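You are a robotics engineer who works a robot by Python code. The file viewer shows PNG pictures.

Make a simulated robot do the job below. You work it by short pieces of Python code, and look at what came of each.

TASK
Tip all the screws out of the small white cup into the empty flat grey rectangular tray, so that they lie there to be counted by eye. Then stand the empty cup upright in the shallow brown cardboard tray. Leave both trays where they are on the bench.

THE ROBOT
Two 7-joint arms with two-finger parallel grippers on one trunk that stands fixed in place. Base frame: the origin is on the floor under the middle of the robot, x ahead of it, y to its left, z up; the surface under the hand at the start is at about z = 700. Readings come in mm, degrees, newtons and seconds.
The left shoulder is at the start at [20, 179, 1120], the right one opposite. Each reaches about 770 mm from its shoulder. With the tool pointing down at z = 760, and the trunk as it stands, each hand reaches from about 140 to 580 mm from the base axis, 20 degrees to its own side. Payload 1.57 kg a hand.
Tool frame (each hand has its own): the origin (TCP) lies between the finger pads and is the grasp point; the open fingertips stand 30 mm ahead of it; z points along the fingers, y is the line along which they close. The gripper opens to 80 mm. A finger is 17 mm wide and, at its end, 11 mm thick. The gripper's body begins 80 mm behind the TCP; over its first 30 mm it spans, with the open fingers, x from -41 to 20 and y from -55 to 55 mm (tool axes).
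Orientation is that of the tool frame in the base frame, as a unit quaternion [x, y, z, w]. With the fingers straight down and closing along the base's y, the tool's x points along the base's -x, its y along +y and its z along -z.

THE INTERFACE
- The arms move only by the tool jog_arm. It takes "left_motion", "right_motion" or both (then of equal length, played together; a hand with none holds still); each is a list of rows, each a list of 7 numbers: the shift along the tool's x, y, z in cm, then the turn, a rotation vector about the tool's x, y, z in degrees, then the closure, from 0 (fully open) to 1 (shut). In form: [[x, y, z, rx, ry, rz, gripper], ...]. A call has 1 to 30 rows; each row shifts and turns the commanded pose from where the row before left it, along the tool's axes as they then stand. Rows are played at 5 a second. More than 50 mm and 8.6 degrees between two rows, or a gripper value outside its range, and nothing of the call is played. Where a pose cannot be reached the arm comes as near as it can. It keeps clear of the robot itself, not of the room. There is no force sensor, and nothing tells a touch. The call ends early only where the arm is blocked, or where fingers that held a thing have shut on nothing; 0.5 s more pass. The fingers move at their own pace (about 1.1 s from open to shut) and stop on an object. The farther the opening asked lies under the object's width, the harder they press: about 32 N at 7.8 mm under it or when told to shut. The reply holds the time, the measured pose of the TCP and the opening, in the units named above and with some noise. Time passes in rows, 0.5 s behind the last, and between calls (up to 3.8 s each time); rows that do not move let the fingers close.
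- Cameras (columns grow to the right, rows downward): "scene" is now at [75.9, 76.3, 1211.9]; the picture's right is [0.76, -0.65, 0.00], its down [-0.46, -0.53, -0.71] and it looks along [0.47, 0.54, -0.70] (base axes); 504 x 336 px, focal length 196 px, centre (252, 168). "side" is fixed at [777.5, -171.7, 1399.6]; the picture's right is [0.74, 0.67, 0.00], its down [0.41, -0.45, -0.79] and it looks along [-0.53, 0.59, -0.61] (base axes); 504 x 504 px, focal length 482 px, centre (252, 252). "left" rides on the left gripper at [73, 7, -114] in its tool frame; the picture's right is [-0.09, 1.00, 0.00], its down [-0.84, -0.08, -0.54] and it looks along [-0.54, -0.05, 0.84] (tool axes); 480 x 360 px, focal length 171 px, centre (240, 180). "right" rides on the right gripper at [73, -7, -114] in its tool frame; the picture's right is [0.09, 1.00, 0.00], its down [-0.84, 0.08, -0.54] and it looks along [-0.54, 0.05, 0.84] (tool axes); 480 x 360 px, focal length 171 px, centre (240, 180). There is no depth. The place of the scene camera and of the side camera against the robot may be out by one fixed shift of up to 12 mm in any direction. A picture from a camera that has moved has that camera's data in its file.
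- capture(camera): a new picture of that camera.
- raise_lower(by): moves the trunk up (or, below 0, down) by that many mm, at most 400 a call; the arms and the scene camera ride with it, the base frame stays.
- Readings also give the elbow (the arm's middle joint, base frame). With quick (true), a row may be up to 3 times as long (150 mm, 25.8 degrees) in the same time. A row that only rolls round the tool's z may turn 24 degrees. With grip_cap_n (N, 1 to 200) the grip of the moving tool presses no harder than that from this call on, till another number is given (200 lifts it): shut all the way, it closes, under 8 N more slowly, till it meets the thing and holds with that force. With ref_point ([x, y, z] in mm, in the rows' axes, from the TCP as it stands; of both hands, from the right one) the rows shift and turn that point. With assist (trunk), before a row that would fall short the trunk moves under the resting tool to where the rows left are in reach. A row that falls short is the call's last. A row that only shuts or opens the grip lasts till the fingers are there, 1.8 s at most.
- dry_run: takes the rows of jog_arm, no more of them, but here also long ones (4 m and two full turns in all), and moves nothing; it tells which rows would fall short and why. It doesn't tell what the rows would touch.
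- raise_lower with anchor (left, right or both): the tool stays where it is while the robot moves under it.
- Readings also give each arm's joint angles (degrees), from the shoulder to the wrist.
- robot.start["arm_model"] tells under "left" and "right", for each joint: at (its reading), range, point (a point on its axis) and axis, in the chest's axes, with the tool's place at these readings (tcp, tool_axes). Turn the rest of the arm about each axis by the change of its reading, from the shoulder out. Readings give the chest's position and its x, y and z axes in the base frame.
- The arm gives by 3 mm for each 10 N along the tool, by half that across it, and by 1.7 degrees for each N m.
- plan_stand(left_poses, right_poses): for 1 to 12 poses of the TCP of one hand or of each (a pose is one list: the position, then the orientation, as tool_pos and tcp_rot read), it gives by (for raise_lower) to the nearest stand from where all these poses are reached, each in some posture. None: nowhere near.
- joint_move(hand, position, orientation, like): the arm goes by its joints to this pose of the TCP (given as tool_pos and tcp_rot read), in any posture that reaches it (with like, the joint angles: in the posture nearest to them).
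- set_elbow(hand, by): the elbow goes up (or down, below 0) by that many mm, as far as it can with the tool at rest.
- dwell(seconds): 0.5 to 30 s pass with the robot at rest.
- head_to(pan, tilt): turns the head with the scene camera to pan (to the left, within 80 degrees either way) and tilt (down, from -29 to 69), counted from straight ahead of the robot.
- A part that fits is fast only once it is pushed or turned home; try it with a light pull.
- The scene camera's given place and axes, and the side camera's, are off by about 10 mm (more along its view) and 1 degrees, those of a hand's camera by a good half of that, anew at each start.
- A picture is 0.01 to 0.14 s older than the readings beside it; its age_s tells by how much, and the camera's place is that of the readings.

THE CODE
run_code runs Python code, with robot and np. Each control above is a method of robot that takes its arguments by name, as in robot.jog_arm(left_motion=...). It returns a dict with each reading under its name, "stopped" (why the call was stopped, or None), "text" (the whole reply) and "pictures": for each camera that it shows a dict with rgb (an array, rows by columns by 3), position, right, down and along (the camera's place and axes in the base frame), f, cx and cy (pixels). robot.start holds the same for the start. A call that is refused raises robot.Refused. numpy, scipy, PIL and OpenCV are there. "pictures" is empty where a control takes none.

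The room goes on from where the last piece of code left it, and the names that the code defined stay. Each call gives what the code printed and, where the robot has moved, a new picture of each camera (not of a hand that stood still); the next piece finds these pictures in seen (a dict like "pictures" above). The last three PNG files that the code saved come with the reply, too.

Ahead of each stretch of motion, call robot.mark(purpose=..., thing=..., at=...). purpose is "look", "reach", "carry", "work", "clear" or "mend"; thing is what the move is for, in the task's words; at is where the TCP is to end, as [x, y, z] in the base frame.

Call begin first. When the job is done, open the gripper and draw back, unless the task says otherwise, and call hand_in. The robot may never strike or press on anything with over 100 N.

Request:
begin()

```text
The code runs in /workdir/runs/start0.
clock: 0.0
left_tool_pos: [307.3, 472.9, 1079.9]
left_tcp_rot: [-0.002, 1.0, 0.0, -0.001]
left_gripper_width: 79.9
left_joint angles: [1.8, 111.7, 7.9, 87.1, 111.5, -100.2, 0.3]
left_elbow: [46.1, 446.2, 1232.1]
right_tool_pos: [398.8, 36.3, 1066.0]
right_tcp_rot: [0.0, 1.0, 0.001, 0.0]
right_gripper_width: 79.8
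right_joint angles: [98.4, 8.7, -70.0, 81.1, -84.7, 112.1, -105.1]
right_elbow: [306.1, -196.7, 1172.9]
trunk travel left (down, up): [-173.0, 397.0]
chest position: [-0.2, -1.0, 1120.8]
chest axes: [[1.0, 0.0, 0.0], [0.0, 1.0, 0.0], [0.0, 0.0, 1.0]]
head pan, tilt: [49.2, 44.7]
at 0 s; pictures: scene, right, left, side
```

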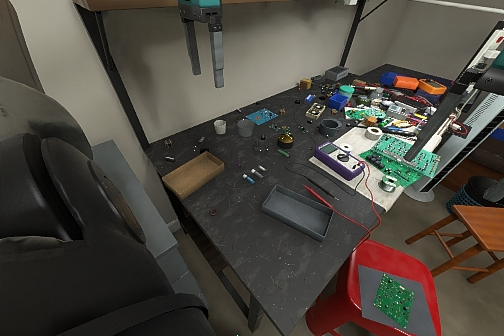

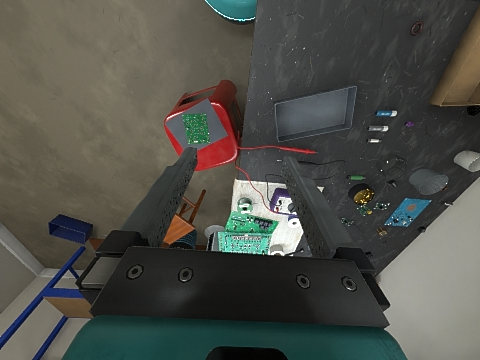

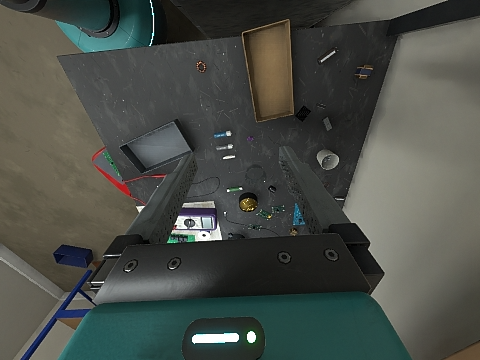

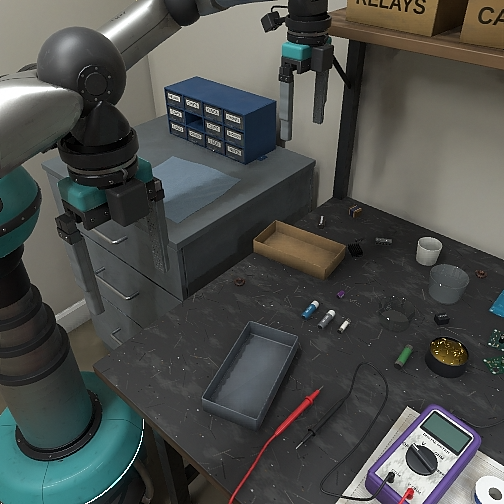

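```python
from PIL import Image
import json
S=robot.start
print(S.keys())
for k,p in S['pictures'].items():
    print(k,{a:(np.round(b,3).tolist() if a!='rgb' else b.shape) for a,b in p.items() if not isinstance(b,str)})
print(S['arm_model'])
def up(p,name,box=None,s=3):
    im=Image.fromarray(p['rgb'] if isinstance(p,dict) else p)
    if box: im=im.crop(box)
    im=im.resize((int(im.width*s),int(im.height*s)),Image.LANCZOS); im.save(name)
P0=S['pictures']
up(P0['side'],'a.png',(180,170,504,460),4)
up(P0['scene'],'b.png',(130,70,390,270),5)
up(P0['left'],'c.png',(90,0,410,250),4)
```

```text
dict_keys(['stopped', 'text', 'clock', 'left_tool_pos', 'left_tcp_rot', 'left_gripper_width', 'left_joint angles', 'left_elbow', 'right_tool_pos', 'right_tcp_rot', 'right_gripper_width', 'right_joint angles', 'right_elbow', 'trunk travel left (down, up)', 'chest position', 'chest axes', 'head pan, tilt', 'pictures', 'arm_model'])
scene {'position': [75.9, 76.3, 1211.9], 'right': [0.756, -0.654, 0.0], 'down': [-0.46, -0.532, -0.711], 'along': [0.465, 0.538, -0.703], 'f': 195.9, 'cx': 252.0, 'cy': 168.0, 'age_s': 0.013, 'rgb': (336, 504, 3)}
right {'position': [326.6, 29.1, 1182.0], 'right': [-0.093, 0.996, 0.001], 'down': [0.838, 0.078, 0.541], 'along': [0.538, 0.051, -0.841], 'f': 170.8, 'cx': 240.0, 'cy': 180.0, 'age_s': 0.043, 'rgb': (360, 480, 3)}
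left {'position': [234.5, 481.1, 1195.1], 'right': [0.09, 0.996, -0.0], 'down': [0.836, -0.076, 0.543], 'along': [0.54, -0.049, -0.84], 'f': 170.8, 'cx': 240.0, 'cy': 180.0, 'age_s': 0.018, 'rgb': (360, 480, 3)}
side {'position': [777.5, -171.7, 1399.6], 'right': [0.744, 0.668, 0.0], 'down': [0.406, -0.453, -0.794], 'along': [-0.53, 0.591, -0.608], 'f': 482.3, 'cx': 252.0, 'cy': 252.0, 'age_s': 0.015, 'rgb': (504, 504, 3)}
{'left': {'at': [1.77, 111.72, 7.93, 87.08, 111.51, -100.18, 0.28], 'range': [[-66.0, 170.0], [-23.0, 147.0], [-147.0, 147.0], [2.0, 144.0], [-164.0, 164.0], [-115.0, 115.0], [-172.0, 172.0]], 'point': [[20.0, 113.2, 0.0], [20.0, 179.2, 0.0], [19.0, 260.4, 32.3], [44.6, 448.3, 112.2], [127.5, 474.3, 137.7], [307.4, 473.7, 170.1], [307.4, 473.7, 115.1]], 'axis': [[0.0, -1.0, 0.0], [0.9995, 0.0, 0.0309], [0.0114, -0.929, -0.3699], [0.1662, 0.3665, -0.9154], [-0.9842, 0.0036, -0.1773], [-0.0035, -1.0, -0.0006], [-0.0006, -0.0006, 1.0]], 'slides': [False, False, False, False, False, False, False], 'tcp': [307.5, 473.8, -39.9], 'tool_axes': [[-1.0, -0.0013, -0.0006], [-0.0013, 1.0, 0.0006], [0.0006, 0.0006, -1.0]]}, 'right': {'at': [98.36, 8.66, -70.03, 81.06, -84.66, 112.11, -105.1], 'range': [[-66.0, 170.0], [-23.0, 147.0], [-147.0, 147.0], [2.0, 144.0], [-164.0, 164.0], [-115.0, 115.0], [-172.0, 172.0]], 'point': [[20.0, -113.2, 0.0], [20.0, -179.2, 0.0], [105.4, -192.4, 12.6], [307.4, -196.8, 52.0], [355.1, -128.1, 86.8], [399.2, 35.4, 155.6], [399.2, 35.4, 100.6]], 'axis': [[0.0, -1.0, 0.0], [0.1454, 0.0, -0.9894], [0.9781, -0.1505, 0.1437], [-0.1875, -0.3376, 0.9224], [0.2412, 0.8945, 0.3764], [-0.9655, 0.2604, 0.0], [0.0, 0.0, -1.0]], 'slides': [False, False, False, False, False, False, False], 'tcp': [399.2, 35.4, -54.4], 'tool_axes': [[-1.0, -0.0001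, 0.0], [-0.0001, 1.0, 0.0], [0.0, 0.0, -1.0]]}}
at 0 s; pictures: a.png, b.png, c.png
```

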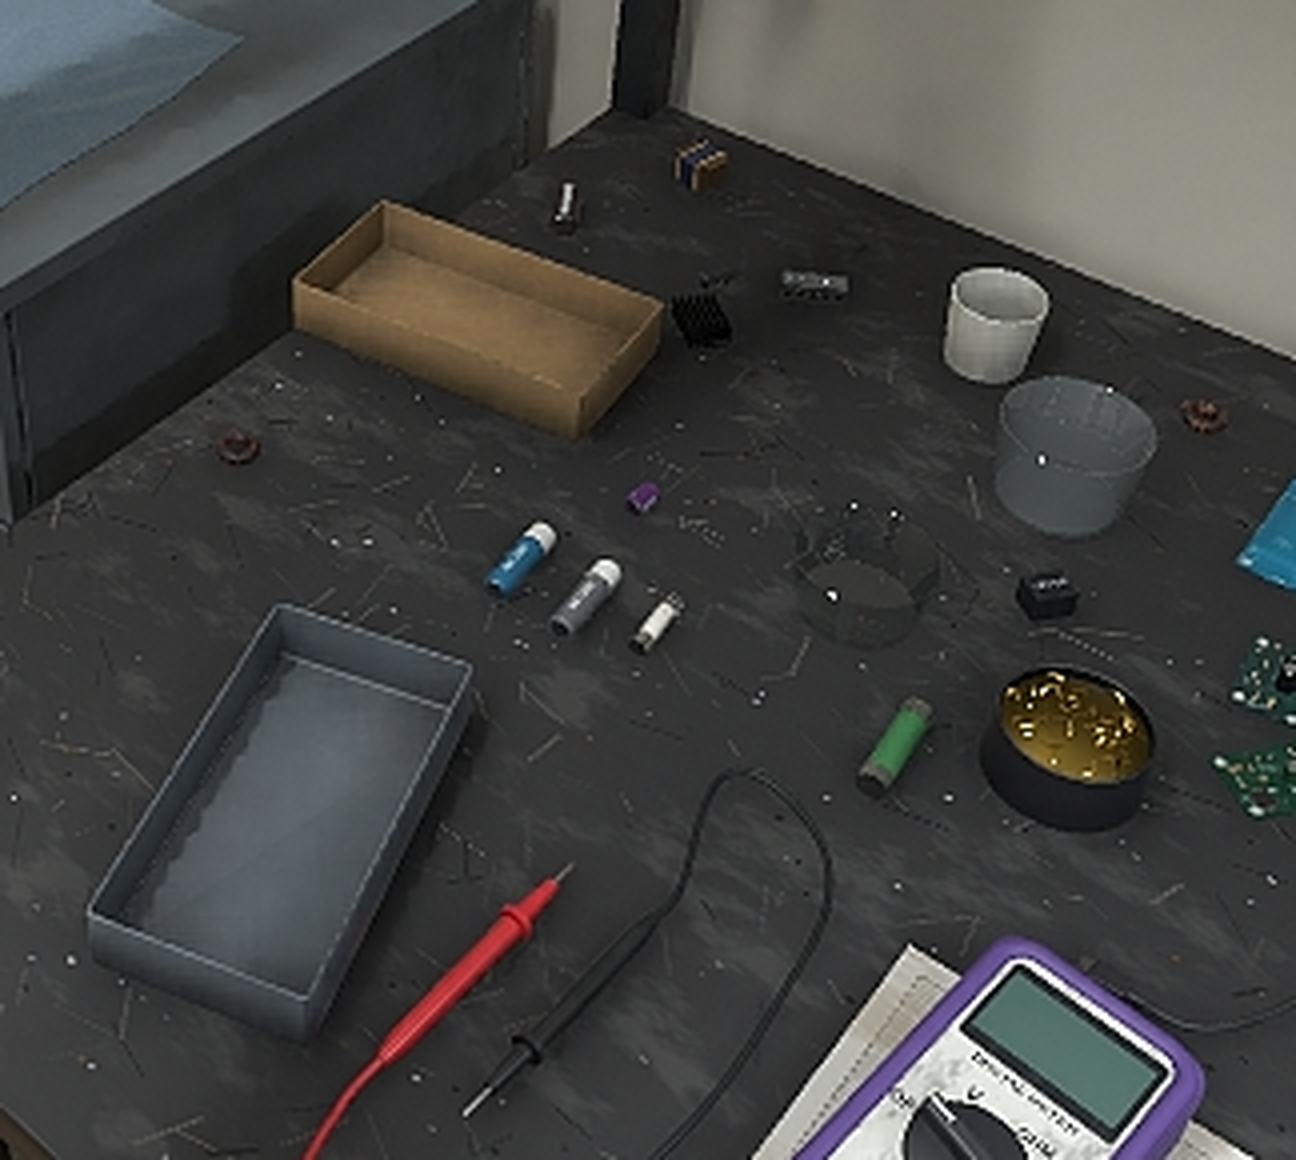

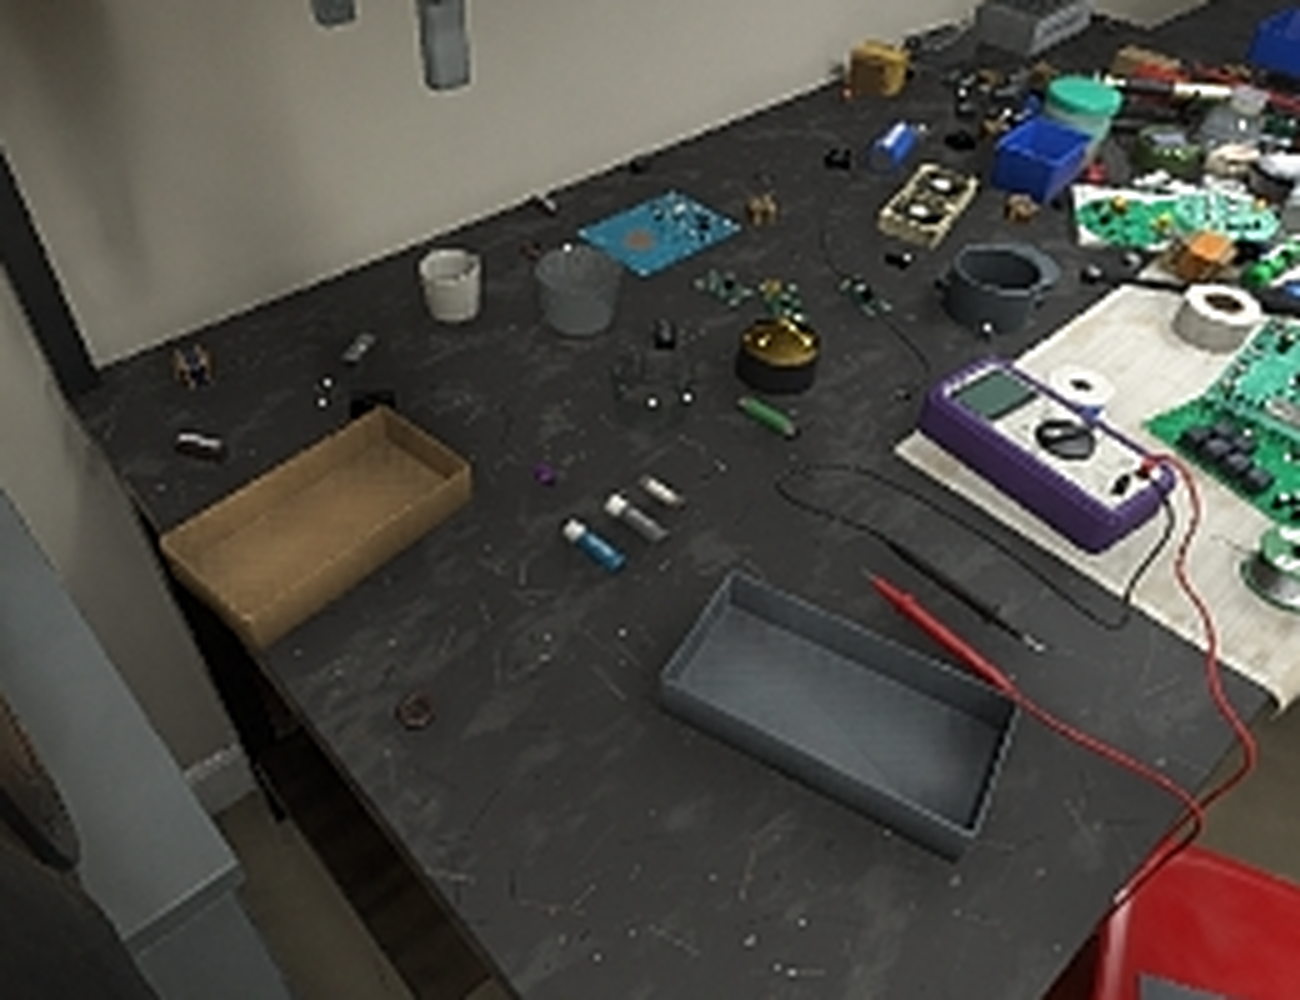

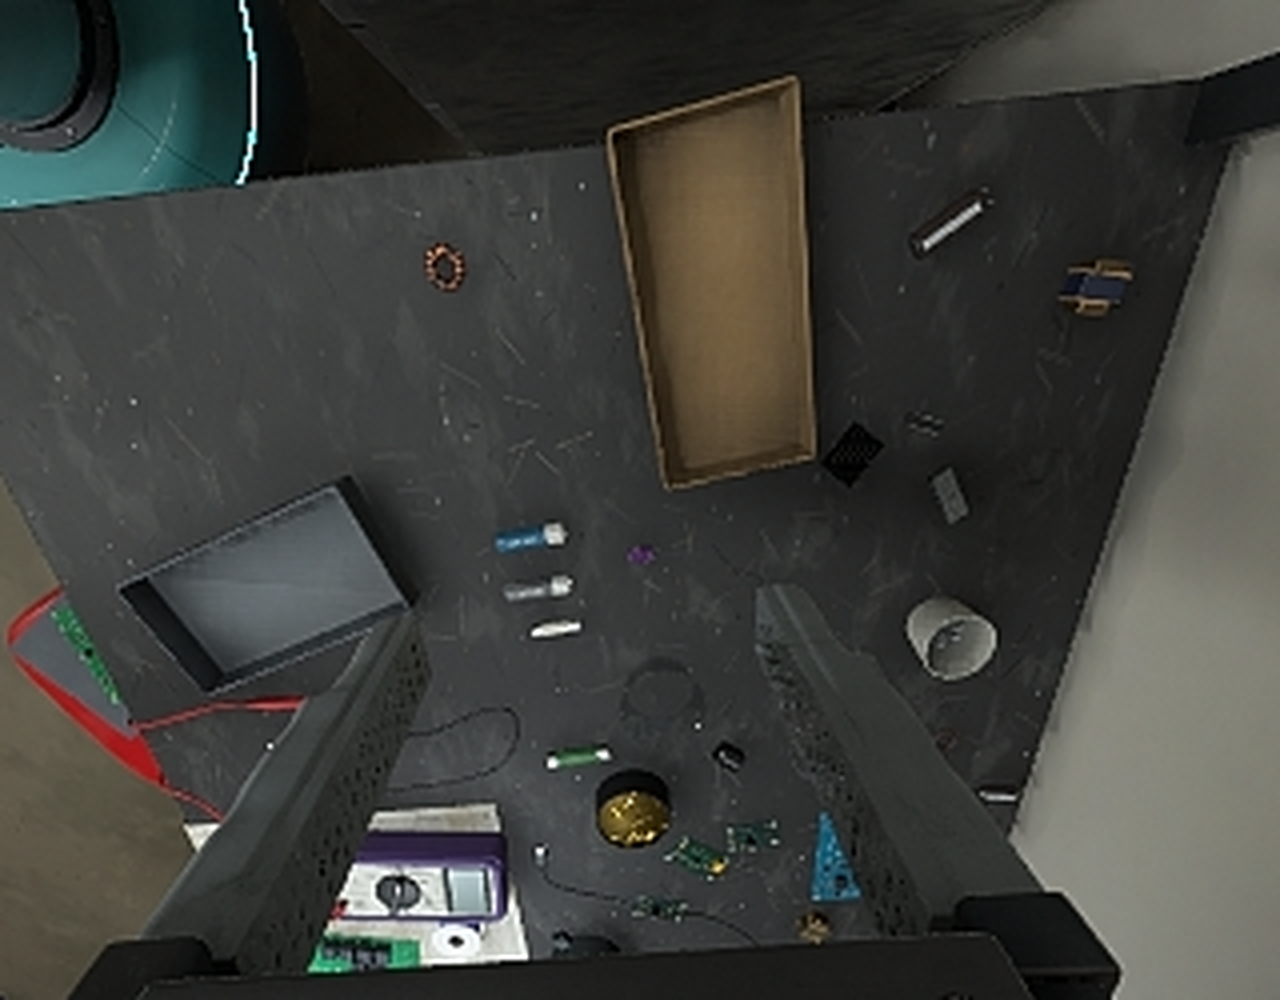

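```python
r=robot.capture(camera='side'); print(r['text']); print(r.keys())
def cap(cam,n=1):
    ims=[];p=None
    for i in range(n):
        p=robot.capture(camera=cam)['pictures'][cam]; ims.append(p['rgb'].astype(float))
    q=dict(p); q['rgb']=np.clip(np.mean(ims,0),0,255).astype(np.uint8); return q
A={c:cap(c,4) for c in ['side','scene','left','right']}
for k,p in A.items():
    print(k,{a:(np.round(b,4).tolist() if a!='rgb' else b.shape) for a,b in p.items() if not isinstance(b,str)})
def tile(items,name,size=600):
    ims=[]
    for p,box in items:
        im=Image.fromarray(p['rgb']).crop(box); ims.append(im.resize((size,int(size*im.height/im.width)),Image.BICUBIC))
    n=len(ims);cols=2 if n>1 else 1; rows=(n+cols-1)//cols
    h=max(i.height for i in ims)
    W=Image.new('RGB',(size*cols,h*rows))
    for i,im in enumerate(ims): W.paste(im,((i%cols)*size,(i//cols)*h))
    W.save(name)
tile([(A['side'],(404,226,454,276)),(A['scene'],(205,112,235,142)),(A['left'],(308,140,348,180)),(A['right'],(440,140,480,180))],'a.png')
up(A['right'],'b.png',(230,0,480,250),5)
up(A['side'],'c.png',(130,0,504,260),3.5)
```

```text
taken
dict_keys(['stopped', 'text', 'taken', 'pictures'])
side {'position': [777.5, -171.7, 1399.6], 'right': [0.7441, 0.6681, 0.0], 'down': [0.4064, -0.4526, -0.7937], 'along': [-0.5303, 0.5906, -0.6083], 'f': 482.3, 'cx': 252.0, 'cy': 252.0, 'age_s': 0.015, 'rgb': (504, 504, 3)}
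scene {'position': [75.9, 76.3, 1211.9], 'right': [0.7565, -0.654, 0.0], 'down': [-0.4596, -0.5316, -0.7114], 'along': [0.4653, 0.5382, -0.7028], 'f': 195.9, 'cx': 252.0, 'cy': 168.0, 'age_s': 0.013, 'rgb': (336, 504, 3)}
left {'position': [234.5, 481.1, 1195.1], 'right': [0.0905, 0.9959, -0.0004], 'down': [0.8365, -0.0758, 0.5427], 'along': [0.5404, -0.0494, -0.84], 'f': 170.8, 'cx': 240.0, 'cy': 180.0, 'age_s': 0.018, 'rgb': (360, 480, 3)}
right {'position': [326.6, 29.1, 1182.0], 'right': [-0.0931, 0.9956, 0.0006], 'down': [0.8376, 0.0779, 0.5407], 'along': [0.5383, 0.0509, -0.8412], 'f': 170.8, 'cx': 240.0, 'cy': 180.0, 'age_s': 0.043, 'rgb': (360, 480, 3)}
at 0 s; pictures: a.png, b.png, c.png
```

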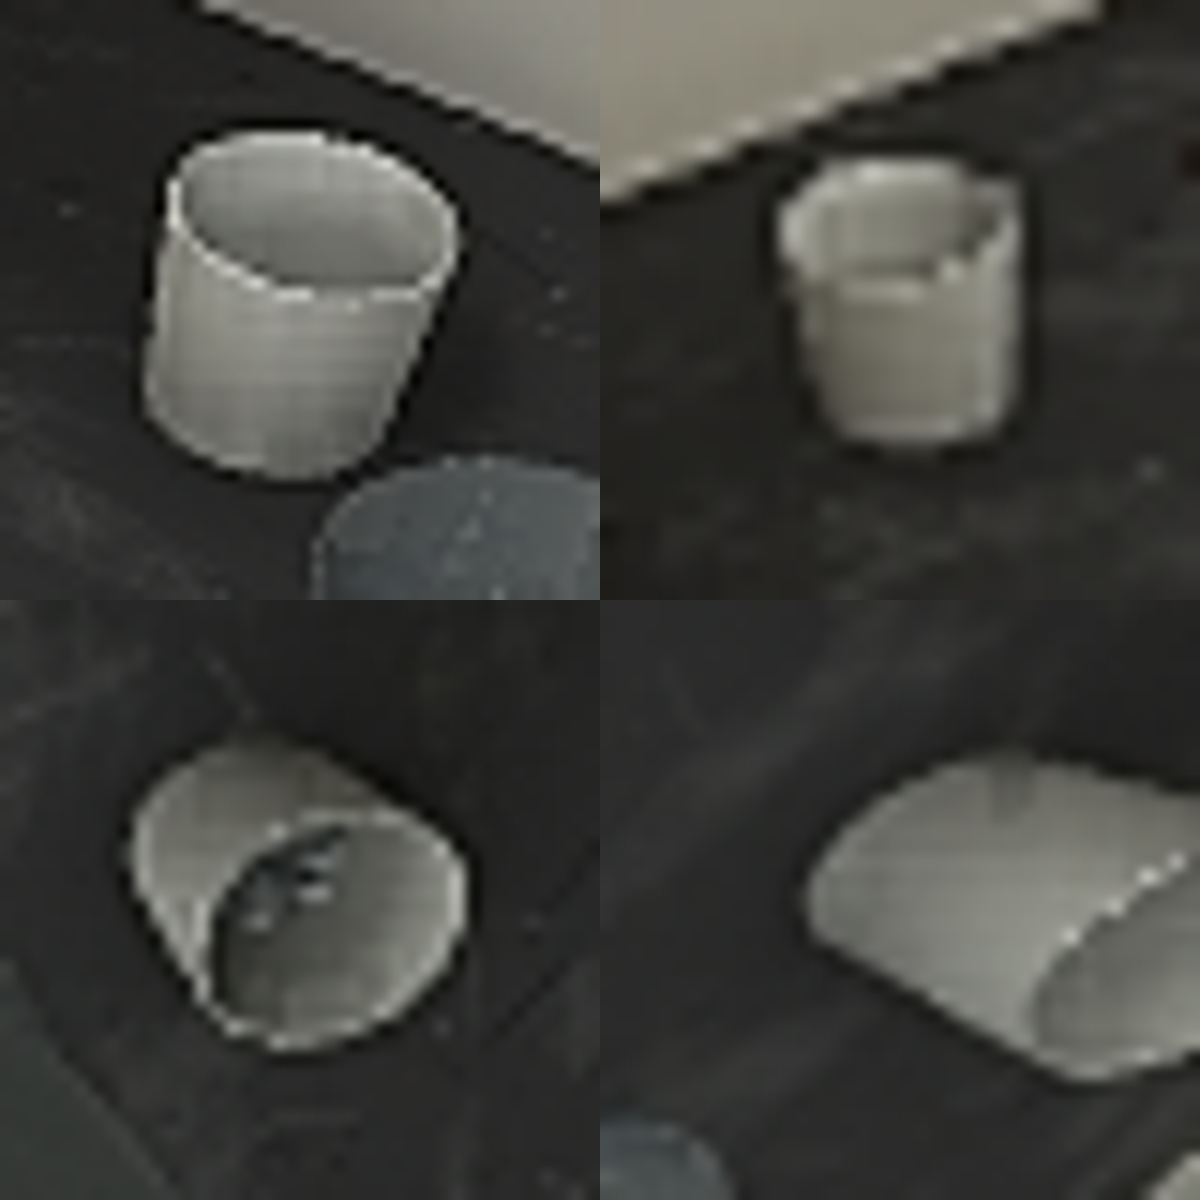

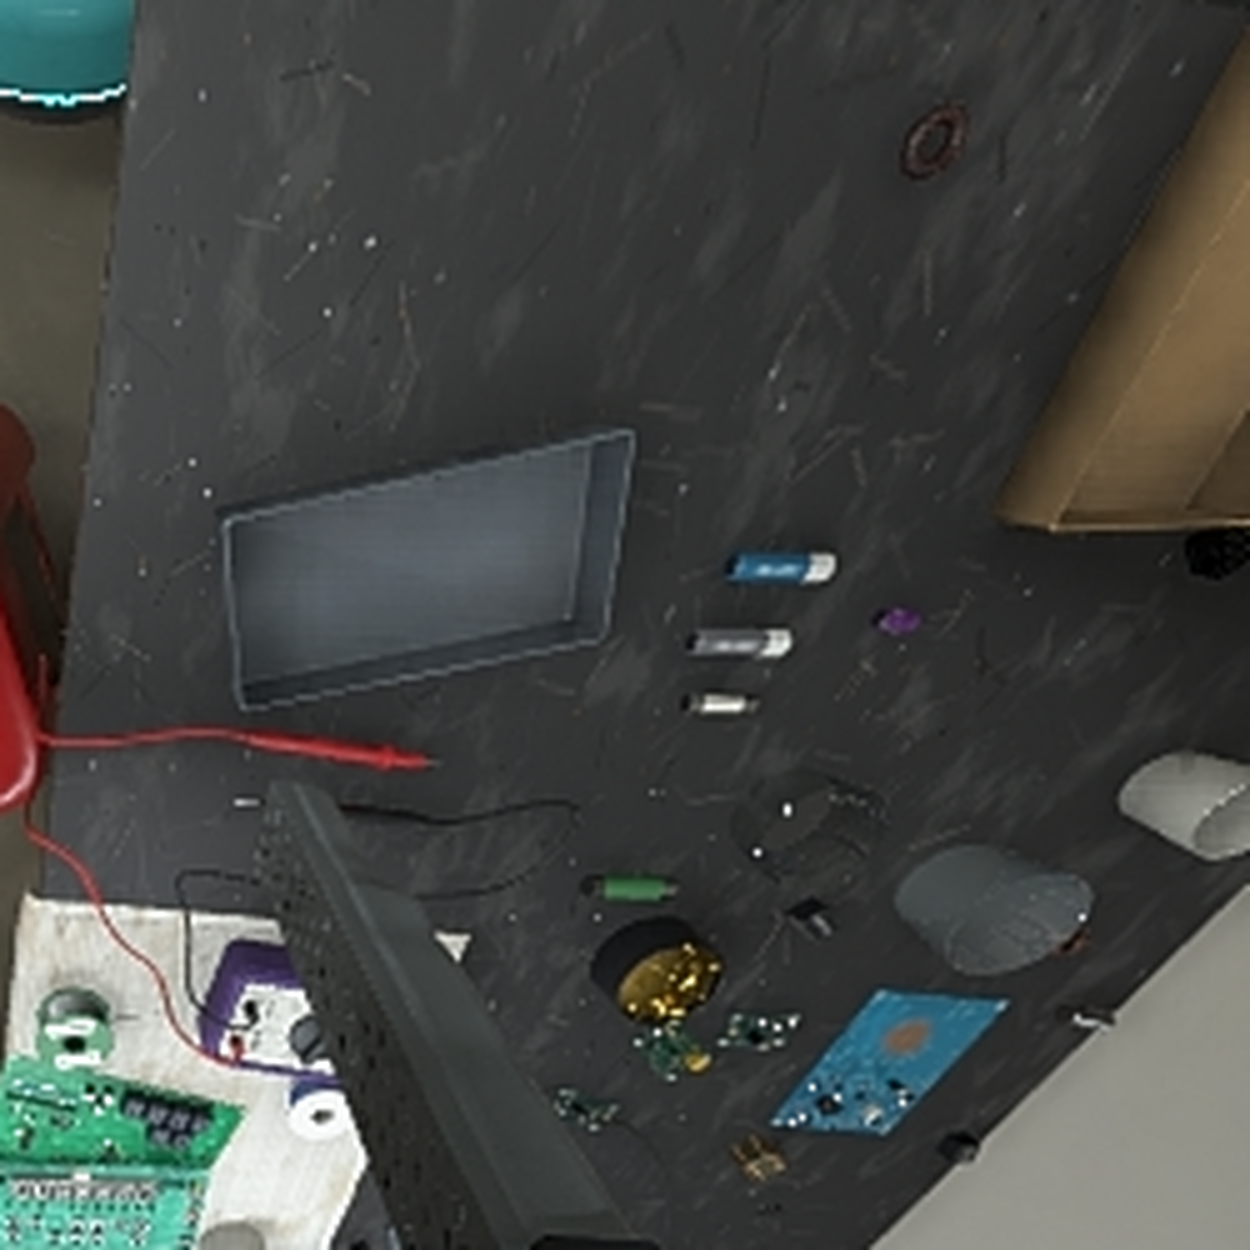

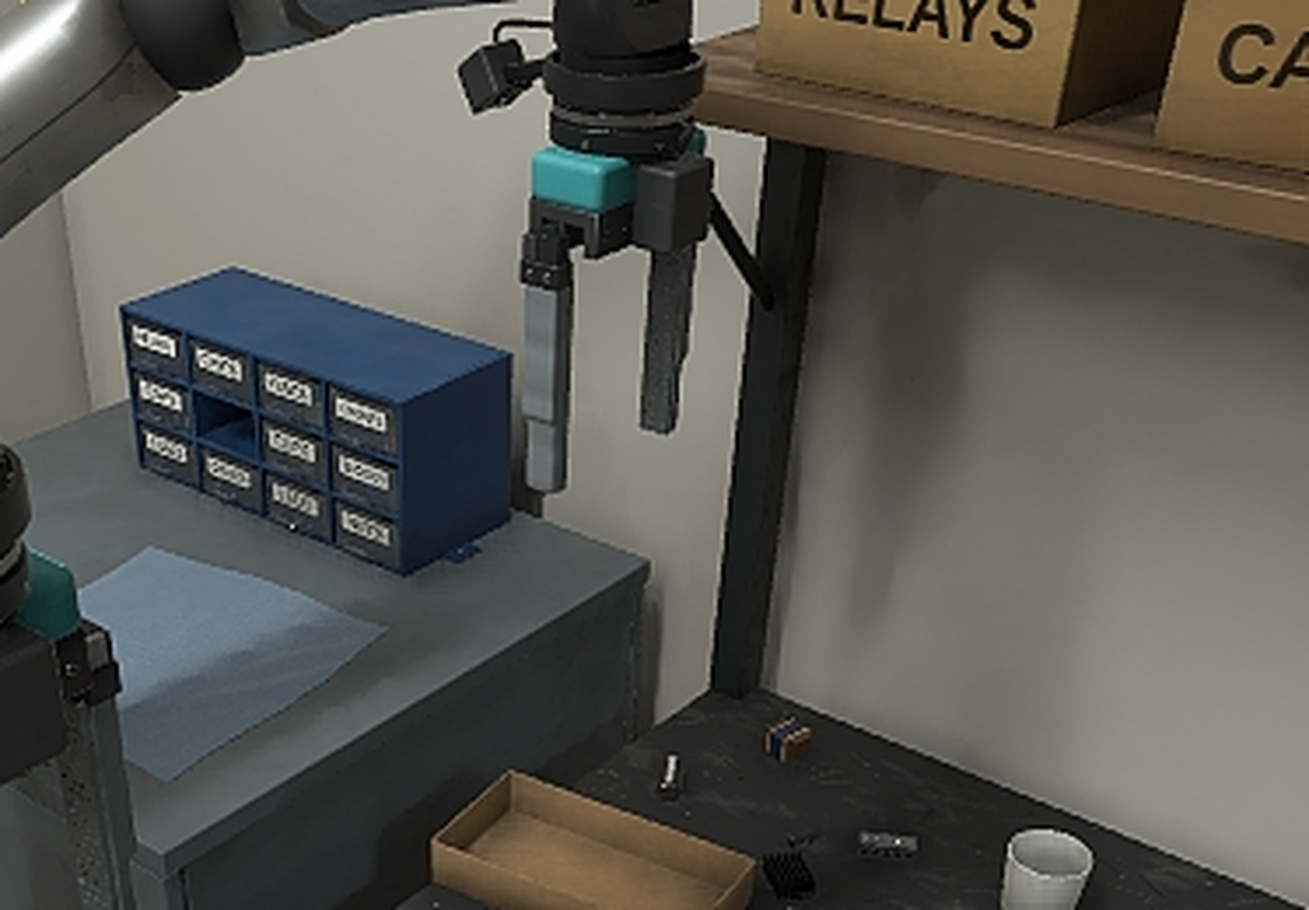

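```python
from scipy.optimize import least_squares
from scipy.spatial.transform import Rotation as Rot, Slerp
def cv(d,o,s): return {k:(o[0]+v[0]/s,o[1]+v[1]/s) for k,v in d.items()}
obs={}
obs['side']=cv(dict(g01=(277,605),g11=(472,664),g10=(311,1000),g00=(88,912),c01=(385,201),c11=(663,303),c10=(582,397),c00=(293,281),tor=(238,447),pur=(643,498),bc=(541,535),gc=(605,572),fu=(657,623),gf=(896,745),tr=(700,163)),(180,170),4); obs['side']['cup']=(430.25,243.75)
obs['scene']=cv(dict(g01=(662,677),g11=(731,573),g10=(1020,702),g00=(973,838),c01=(161,541),c11=(383,406),c10=(470,467),c00=(248,620),tor=(415,711),pur=(544,474),bc=(573,530),gc=(616,504),fu=(661,491),gf=(767,417),tr=(193,367)),(130,70),5); obs['scene']['cup']=(220,123.25)
obs['left']=cv(dict(g01=(349,476),g11=(413,606),g10=(209,693),g00=(118,588),c01=(797,76),c11=(815,459),c10=(668,489),c00=(608,132),tor=(444,267),pur=(641,554),bc=(555,533),gc=(562,585),fu=(556,629),gf=(578,757),tr=(1096,287)),(90,0),4); obs['left']['cup']=(330.3,162)
obs['right']=cv(dict(g01=(633,432),g11=(605,638),g10=(243,709),g00=(224,522),c10=(1055,527),tor=(935,141),pur=(897,621),bc=(820,567),gc=(779,642),fu=(720,704),gf=(633,887)),(230,0),5)
def camR(p): return np.array([p['right'],p['down'],p['along']],float).T
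def proj(p,X):
    v=(np.asarray(X,float)-np.array(p['position']))@camR(p)
    return np.stack([p['cx']+p['f']*v[...,0]/v[...,2],p['cy']+p['f']*v[...,1]/v[...,2]],-1)
def ray(p,uv):
    d=camR(p)@np.array([(uv[0]-p['cx'])/p['f'],(uv[1]-p['cy'])/p['f'],1]); return np.array(p['position'],float),d/np.linalg.norm(d)
def onz(p,uv,z):
    o,d=ray(p,uv); return o+d*(z-o[2])/d[2]
def tri(lst):
    M=np.zeros((3,3));b=np.zeros(3)
    for p,uv in lst:
        o,d=ray(p,uv);Q=np.eye(3)-np.outer(d,d);M+=Q;b+=Q@o
    return np.linalg.solve(M,b)
def corr(p,e):
    q=dict(p);R0=camR(p);R=R0@Rot.from_rotvec(np.radians(e[3:])).as_matrix()
    q['position']=np.array(p['position'])+R0@e[:3];q['right'],q['down'],q['along']=R.T;return q
names=list(obs['side']);cams=list(obs)
X0=np.array([tri([(A[c],obs[c][n]) for c in cams if n in obs[c]]) for n in names])
for n,x in zip(names,X0): print(n,x.round(1))
sig={'side':(9,0.7),'scene':(9,0.7),'left':(3.5,0.4),'right':(3.5,0.4)}
def res(v):
    E=v[:24].reshape(4,6);X=v[24:].reshape(-1,3);r=[]
    for c,e in zip(cams,E):
        q=corr(A[c],e)
        for n,x in zip(names,X):
            if n in obs[c]: r+=list((proj(q,x)-obs[c][n])/0.4)
        r+=list(e[:3]/sig[c][0])+list(e[3:]/sig[c][1])
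    return np.array(r)
s=least_squares(res,np.r_[np.zeros(24),X0.ravel()])
E=dict(zip(cams,s.x[:24].reshape(4,6)));X=dict(zip(names,s.x[24:].reshape(-1,3)))
print(s.cost,len(s.fun))
for c in cams: print(c,E[c].round(2))
for n in names: print(n,X[n].round(1))
C={c:corr(A[c],E[c]) for c in cams}
```

```text
g01 [329.  310.2 722.5]
g11 [421.9 336.8 726.8]
g10 [480.7 157.  723.5]
g00 [386.8 126.6 725.1]
c01 [151.3 598.  734. ]
c11 [337.6 622.8 734.1]
c10 [350.3 526.8 731.4]
c00 [164.4 500.2 734.3]
tor [214.9 398.3 702.5]
pur [404.2 508.6 702.7]
bc [381.6 447.2 706.1]
gc [421.7 447.3 705.9]
fu [459.4 438.  701.6]
gf [584.1 443.7 703. ]
tr [256.9 794.1 710.2]
cup [482.7 742.5 742.2]
44.418331770269795 142
side [-3.6  10.28  1.97  0.02 -0.42  0.52]
scene [ 4.87 -1.87 -1.04  0.11  1.38 -0.22]
left [ 0.6   2.4  -2.45  0.29  0.51 -0.17]
right [ 0.9  -2.35  1.17 -0.32 -0.41 -0.28]
g01 [332.8 302.  721. ]
g11 [426.3 329.  725.3]
g10 [485.2 149.3 723.1]
g00 [391.1 119.  724.4]
c01 [155.8 591.4 731.1]
c11 [342.8 615.6 731.2]
c10 [354.3 519.7 728.5]
c00 [168.9 493.8 730.5]
tor [219.  391.2 699.4]
pur [408.7 501.  699.7]
bc [386.1 439.9 703.1]
gc [426.1 440.  703. ]
fu [463.9 430.3 699.2]
gf [588.5 436.  701.1]
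tr [262.5 784.1 710. ]
cup [487.4 734.2 740.5]
at 0 s; pictures: none, as the robot has not moved
```

```python
from PIL import ImageDraw
zt=695
def sd(u,v,o=(180,170),s=4): return (o[0]+u/s,o[1]+v/s)
def sc(u,v): return (130+u/5,70+v/5)
def lf(u,v): return (90+u/4,v/4)
def rt(u,v): return (230+u/5,v/5)
print('tub rim',tri([(C['side'],sd(1078,425)),(C['scene'],sc(579,268)),(C['right'],rt(1020,922))]))
print('tub2 bottom',onz(C['side'],sd(862,600),zt),onz(C['left'],lf(662,690),zt))
print('tub2 rim',tri([(C['side'],sd(868,557)),(C['scene'],sc(652,372)),(C['right'],rt(820,840))]))
print('brass',tri([(C['side'],sd(1078,725)),(C['scene'],sc(780,342)),(C['right'],rt(670,983))]))
print('wall',onz(C['side'],sd(700,120),zt),onz(C['side'],sd(1290,355),zt),onz(C['left'],lf(1180,250),zt),onz(C['left'],lf(1020,810),zt))
print('bench edge',onz(C['left'],lf(0,208),zt),onz(C['left'],lf(1100,90),zt), onz(C['side'],(95,366),zt))
print('heatsink',onz(C['left'],lf(853,455),zt+8),'chip',onz(C['left'],lf(950,495),zt+4), 'relay',onz(C['left'],lf(728,756),zt+8))
up(A['scene'],'b.png',(0,0,504,336),3)
def circ(c,r,z,n=48):
    t=np.linspace(0,2*np.pi,n);return np.c_[c[0]+r*np.cos(t),c[1]+r*np.sin(t),np.full(n,z)]
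def overlay(p,curves,box,size=600):
    im=Image.fromarray(p['rgb']).crop(box);s=size/im.width;im=im.resize((size,int(im.height*s)),Image.BICUBIC);d=ImageDraw.Draw(im)
    for cu in curves:
        uv=(proj(p,cu)-box[:2])*s;d.line([tuple(x) for x in uv],fill=(255,0,0),width=1)
    return im
def grid(ims,name,cols=2):
    w=max(i.width for i in ims);h=max(i.height for i in ims);rows=(len(ims)+cols-1)//cols
    W=Image.new('RGB',(w*cols,h*rows))
    for i,im in enumerate(ims): W.paste(im,((i%cols)*w,(i//cols)*h))
    W.save(name)
cu=[circ((487.4,734.2),25.5,741),circ((487.4,734.2),22.5,zt)]
grid([overlay(C[c],cu,b) for c,b in [('side',(404,226,454,276)),('scene',(205,112,235,142)),('left',(308,140,348,180)),('right',(440,140,480,180))]],'a.png')
up(A['side'],'c.png',(250,0,504,130),5)
```

```text
tub rim [568.35302254 650.38807962 743.33336599]
tub2 bottom [529.75444749 514.49676395 695.        ] [530.44699345 512.69436092 695.        ]
tub2 rim [529.81275332 511.08527213 728.21713971]
brass [649.38109919 481.04199981 721.03244053]
wall [221.48464547 852.97116897 695.        ] [617.84991981 852.91246303 695.        ] [247.83820503 838.27660162 695.        ] [693.1058186  850.35715234 695.        ]
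bench edge [168.72257519 135.3179335  695.        ] [168.83851207 766.88342023 695.        ] [177.77790417  50.65925445 695.        ]
heatsink [349.59490983 650.24631125 703.        ] chip [384.11976601 724.37107305 699.        ] relay [598.83553243 568.51781758 703.        ]
at 0 s; pictures: b.png, a.png, c.png
```

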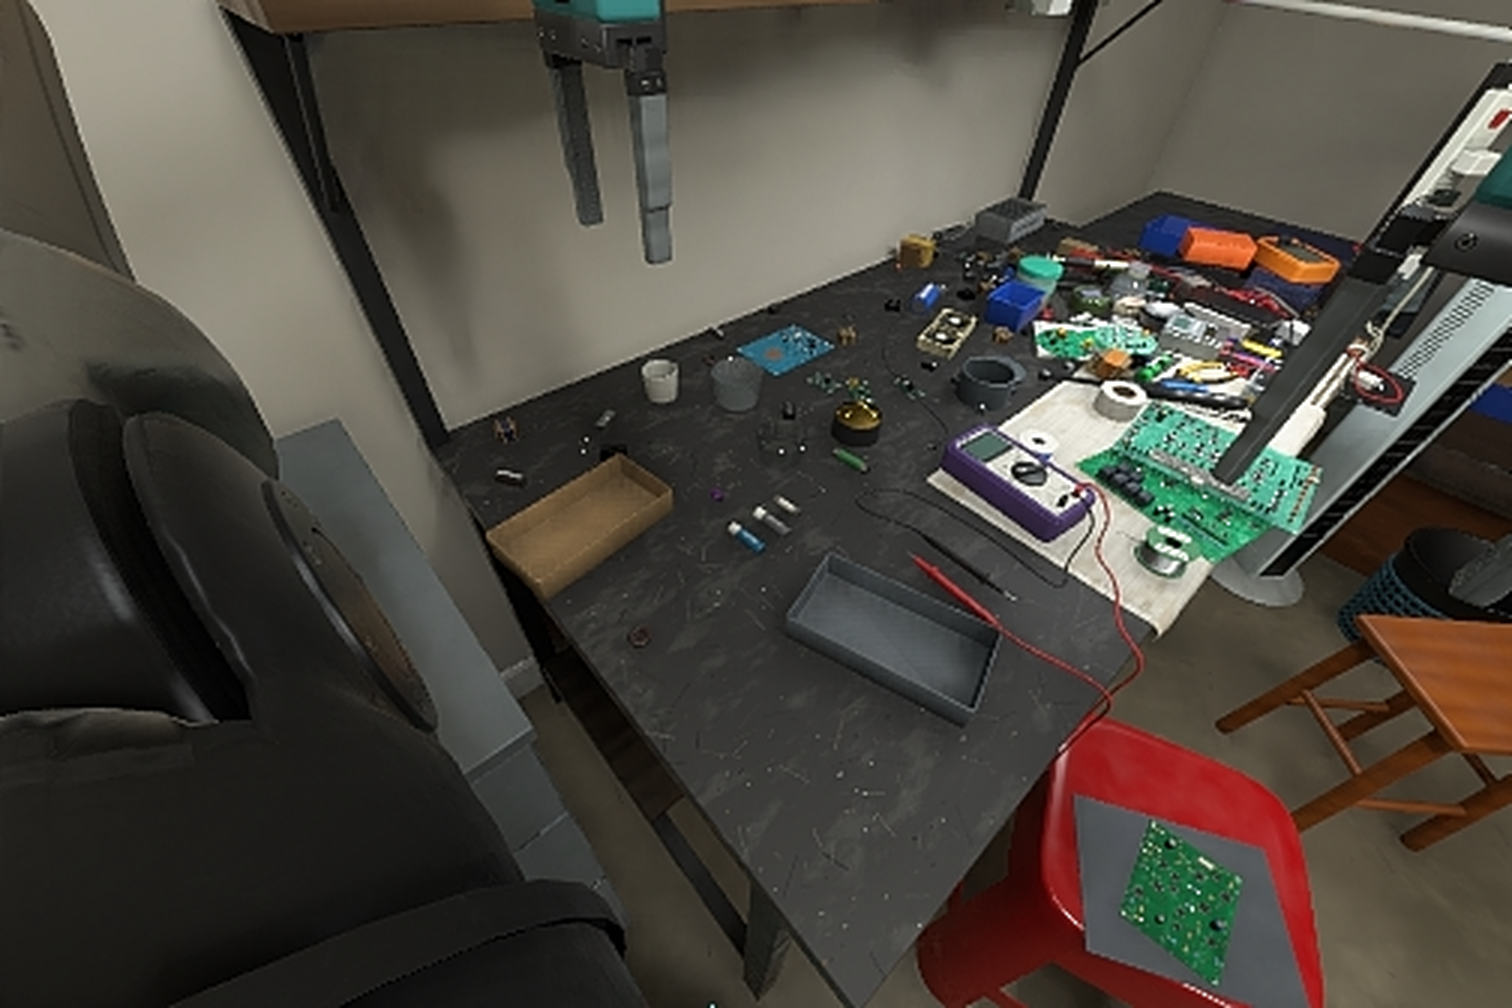

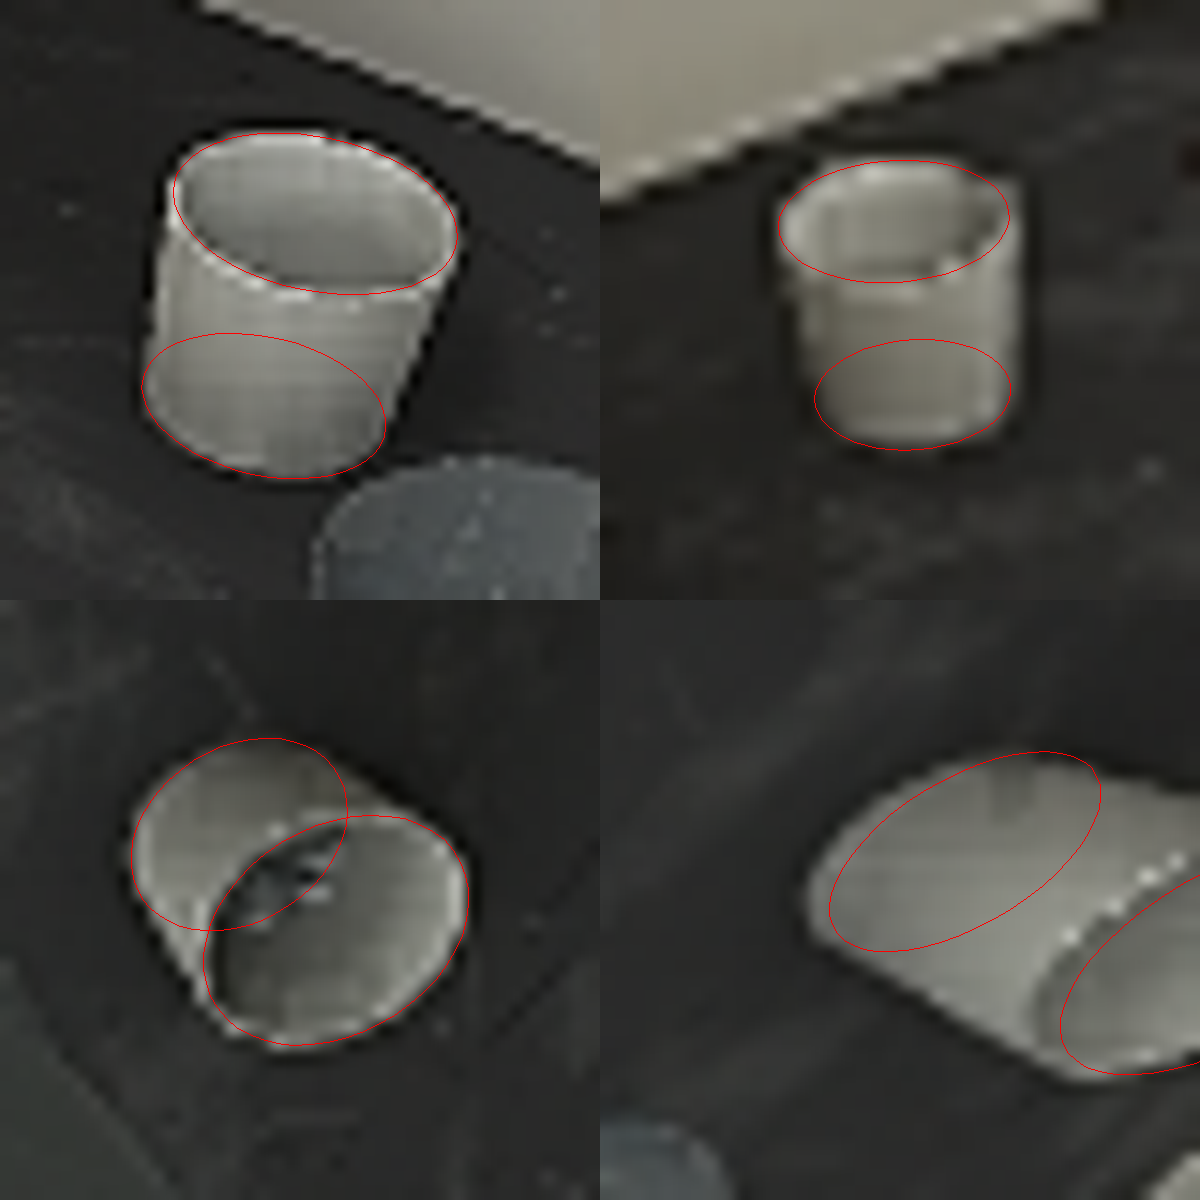

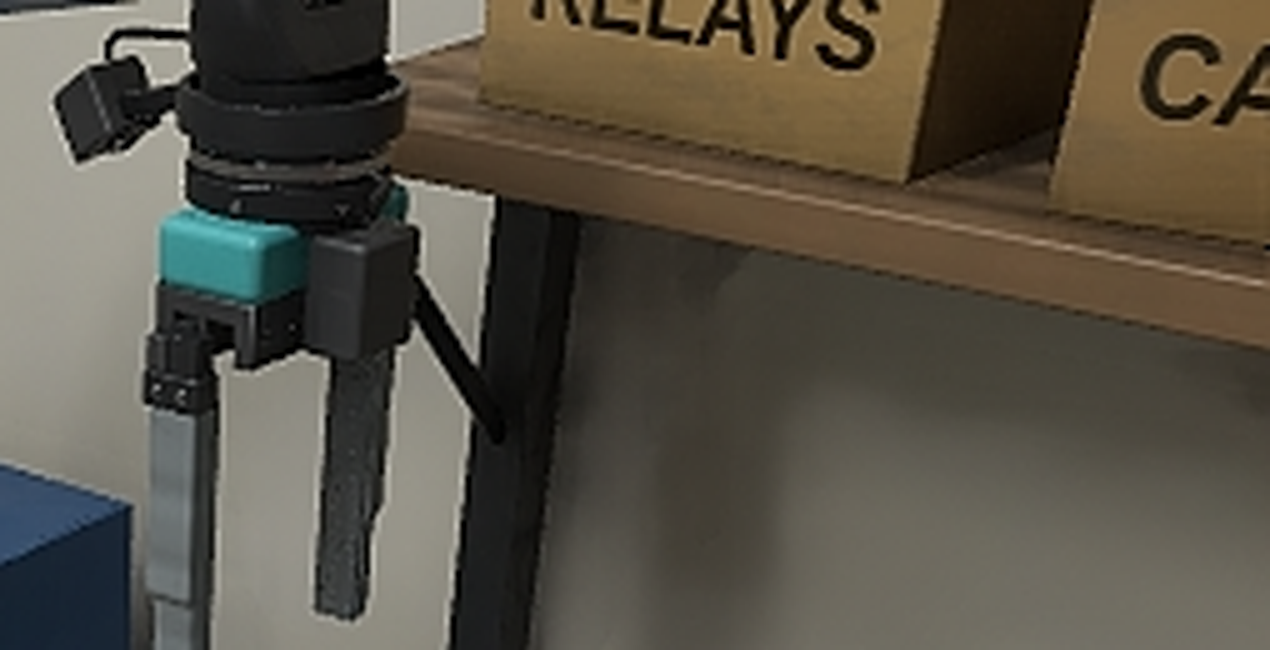

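```python
print('cab front',tri([(C['side'],(177.1,244.9)),(C['scene'],(533/3,733/3))]))
print('cab back',tri([(C['side'],(130+648/3.5,564/3.5)),(C['scene'],(335/3,420/3))]))
def plane(p,a,b):
    o,d1=ray(p,a);_,d2=ray(p,b);n=np.cross(d1,d2);n/=np.linalg.norm(n);return n,n@o
n,dd=plane(C['side'],(350,39.4),(504,69.6))
for uv in [(90,11),(530/3,22/3),(680/3,12/3)]:
    o,d=ray(C['scene'],uv);print('shelf',o+d*(dd-n@o)/(n@d))
def Rtool(head,pitch,roll=0):
    h,p=np.radians([head,pitch]);z=np.array([np.cos(h)*np.cos(p),np.sin(h)*np.cos(p),-np.sin(p)])
    x=np.array([np.cos(h)*np.sin(p),np.sin(h)*np.sin(p),np.cos(p)]) # camera on top
    return Rot.from_matrix(np.c_[x,np.cross(z,x),z])*Rot.from_euler('z',roll,degrees=True)
cupc=np.array([487.4,733.5,724])
for pitch in [15,20,25,30,35,40]:
  for back in [0,12]:
    R=Rtool(50,pitch);p=cupc-back*R.as_matrix()[:,2]
    r=robot.plan_stand(left_poses=[list(p)+list(R.as_quat())]);print(pitch,back,r['text'])
```

```text
cab front [ 90.78930292 331.92178744 768.1976459 ]
cab back [ 90.30832263 839.76037561 775.66893161]
shelf [ 168.76381124  647.78608368 1157.95195658]
shelf [ 354.73136419  658.85170233 1154.13988109]
shelf [ 502.78860183  653.72442965 1155.06418784]
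15 0 by: None
15 12 by: None
20 0 by: None
20 12 by: None
25 0 by: None
25 12 by: None
30 0 by: None
30 12 by: None
35 0 by: None
35 12 by: None
40 0 by: None
40 12 by: None
at 0 s; pictures: scene, side
```

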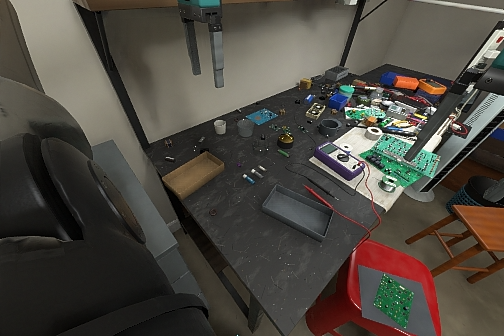

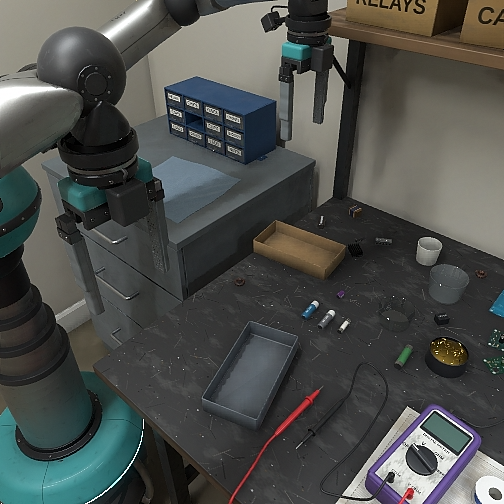

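```python
M=S['arm_model']['left']
q0=np.array(M['at']);PT=np.array(M['point']);AX=np.array(M['axis']);AX/=np.linalg.norm(AX,axis=1)[:,None];RG=np.array(M['range'])
T0=np.array(M['tcp']);R0=Rot.from_matrix(np.array(M['tool_axes']).T).as_matrix()
def rodr(a,t):
    K=np.array([[0,-a[2],a[1]],[a[2],0,-a[0]],[-a[1],a[0],0]]);return np.eye(3)+np.sin(t)*K+(1-np.cos(t))*K@K
def fk(q,chest=(0,0,1120)):
    R=np.eye(3);t=np.array(chest,float);pts=[]
    for i in range(7):
        pts.append(R@PT[i]+t)
        Ri=rodr(AX[i],np.radians(q[i]-q0[i]));t=t+R@(PT[i]-Ri@PT[i]);R=R@Ri
    return R@T0+t,R@R0,np.array(pts)
for e in [2,10,15,20,30,40,50,60]:
    q=q0.copy();q[3]=e;p,R,pts=fk(q);print(e,np.linalg.norm(pts[5]-pts[1]).round(1))
for roll in [0,180]:
 for pitch in [10,20,30,45,60]:
  out=[]
  for back in [0,10,20,30,40,60,80]:
    R=Rtool(50,pitch,roll);p=cupc-back*np.array([np.cos(.873),np.sin(.873),0])
    r=robot.plan_stand(left_poses=[list(p)+list(R.as_quat())]);out.append((back,r.get('by')))
  print(roll,pitch,out)
```

```text
2 560.9
10 562.8
15 562.6
20 561.4
30 555.6
40 545.7
50 531.6
60 513.5
0 10 [(0, None), (10, None), (20, None), (30, None), (40, None), (60, -100.0), (80, -100.0)]
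0 20 [(0, None), (10, None), (20, None), (30, None), (40, None), (60, -100.0), (80, -100.0)]
0 30 [(0, None), (10, None), (20, None), (30, None), (40, None), (60, -100.0), (80, -100.0)]
0 45 [(0, None), (10, None), (20, None), (30, None), (40, None), (60, None), (80, -100.0)]
0 60 [(0, None), (10, None), (20, None), (30, None), (40, None), (60, None), (80, None)]
180 10 [(0, None), (10, None), (20, None), (30, None), (40, None), (60, -100.0), (80, -100.0)]
180 20 [(0, None), (10, None), (20, None), (30, None), (40, None), (60, -100.0), (80, -100.0)]
180 30 [(0, None), (10, None), (20, None), (30, None), (40, None), (60, -100.0), (80, -100.0)]
180 45 [(0, None), (10, None), (20, None), (30, None), (40, None), (60, None), (80, -100.0)]
180 60 [(0, None), (10, None), (20, None), (30, None), (40, None), (60, None), (80, None)]
at 0 s; pictures: scene, side
```

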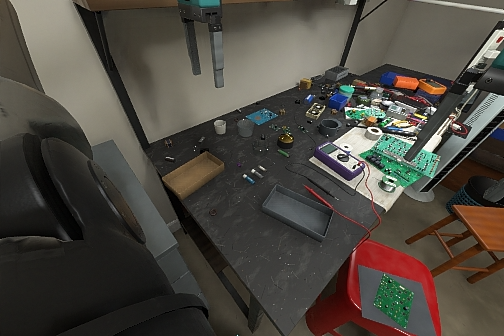

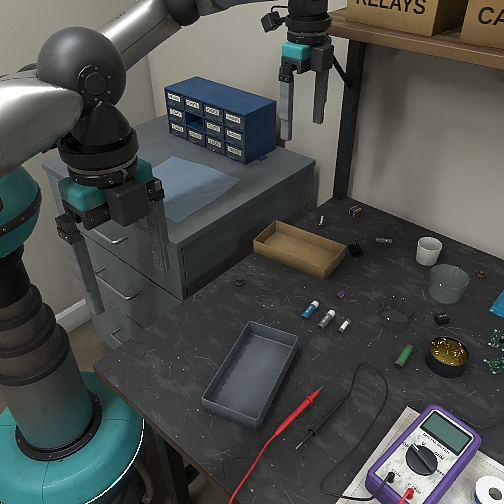

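```python
def boxedges(lo,hi,R=np.eye(3),t=np.zeros(3)):
    c=np.array([[x,y,z] for x in (lo[0],hi[0]) for y in (lo[1],hi[1]) for z in (lo[2],hi[2])],float)@R.T+t
    return [np.linspace(c[i],c[j],7) for i in range(8) for j in range(i+1,8) if bin(i^j).count('1')==1]
Rc=np.array([[-0.09,1.0,0],[-0.84,-0.08,-0.54],[-0.54,-0.05,0.84]]).T
def handmodel(w,side=1):
    P={}
    P['f+']=boxedges((-8.5,w/2,-5),(8.5,w/2+11,30))+boxedges((-9,w/2,-80),(9,w/2+16,-5))
    P['f-']=boxedges((-8.5,-w/2-11,-5),(8.5,-w/2,30))+boxedges((-9,-w/2-16,-80),(9,-w/2,-5))
    P['body']=boxedges((-20,-55,-122),(20,55,-80))+boxedges((-45,-20,-122),(-20,20,-82))
    Rr=Rc.copy()
    if side<0: Rr=np.diag([1,-1,1])@Rr
    P['cam']=boxedges((-14,-14,-26),(14,14,0),Rr,np.array([73,7*side,-114]))+[np.linspace((75,7*side,-160),(30,7*side,-160),5)]
    P['wrist']=[circ((0,0),40,z,24) for z in (-128,-145,-165)]+[circ((0,0),45,z,24) for z in (-190,-210,-240)]
    return P
ims=[]
for h,sg,box in [('left',1,(240,0,360,150)),('right',-1,(10,80,210,330))]:
    R=Rot.from_quat(S[h+'_tcp_rot']);t=np.array(S[h+'_tool_pos'])
    cu=[R.apply(e)+t for v in handmodel(80,sg).values() for e in v]
    ims.append(overlay(C['side'],cu,box,700))
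grid(ims,'a.png')
def rows_from(p,R,poses,g):
    rows=[]
    for i,(p2,R2) in enumerate(poses):
        d=R.inv().apply(np.asarray(p2)-p)/10;rv=np.degrees((R.inv()*R2).as_rotvec())
        rows.append([float(x) for x in list(d)+list(rv)]+[float(g[i] if np.ndim(g) else g)]);p,R=np.asarray(p2,float),R2
    return rows
pL=np.array(S['left_tool_pos']);RL=Rot.from_quat(S['left_tcp_rot'])
Rg=Rtool(50,25);zg=Rg.as_matrix()[:,2];dz=np.array([0,0,170])
r=robot.dry_run(left_motion=rows_from(pL,RL,[(cupc-110*zg+dz+[0,0,20],Rg),(cupc-8*zg+dz,Rg)],0));print(r)
```

```text
{'stopped': None, 'text': 'every row is in reach', 'every row is in reach': '', 'pictures': {}}
at 0 s; pictures: scene, side, a.png
```

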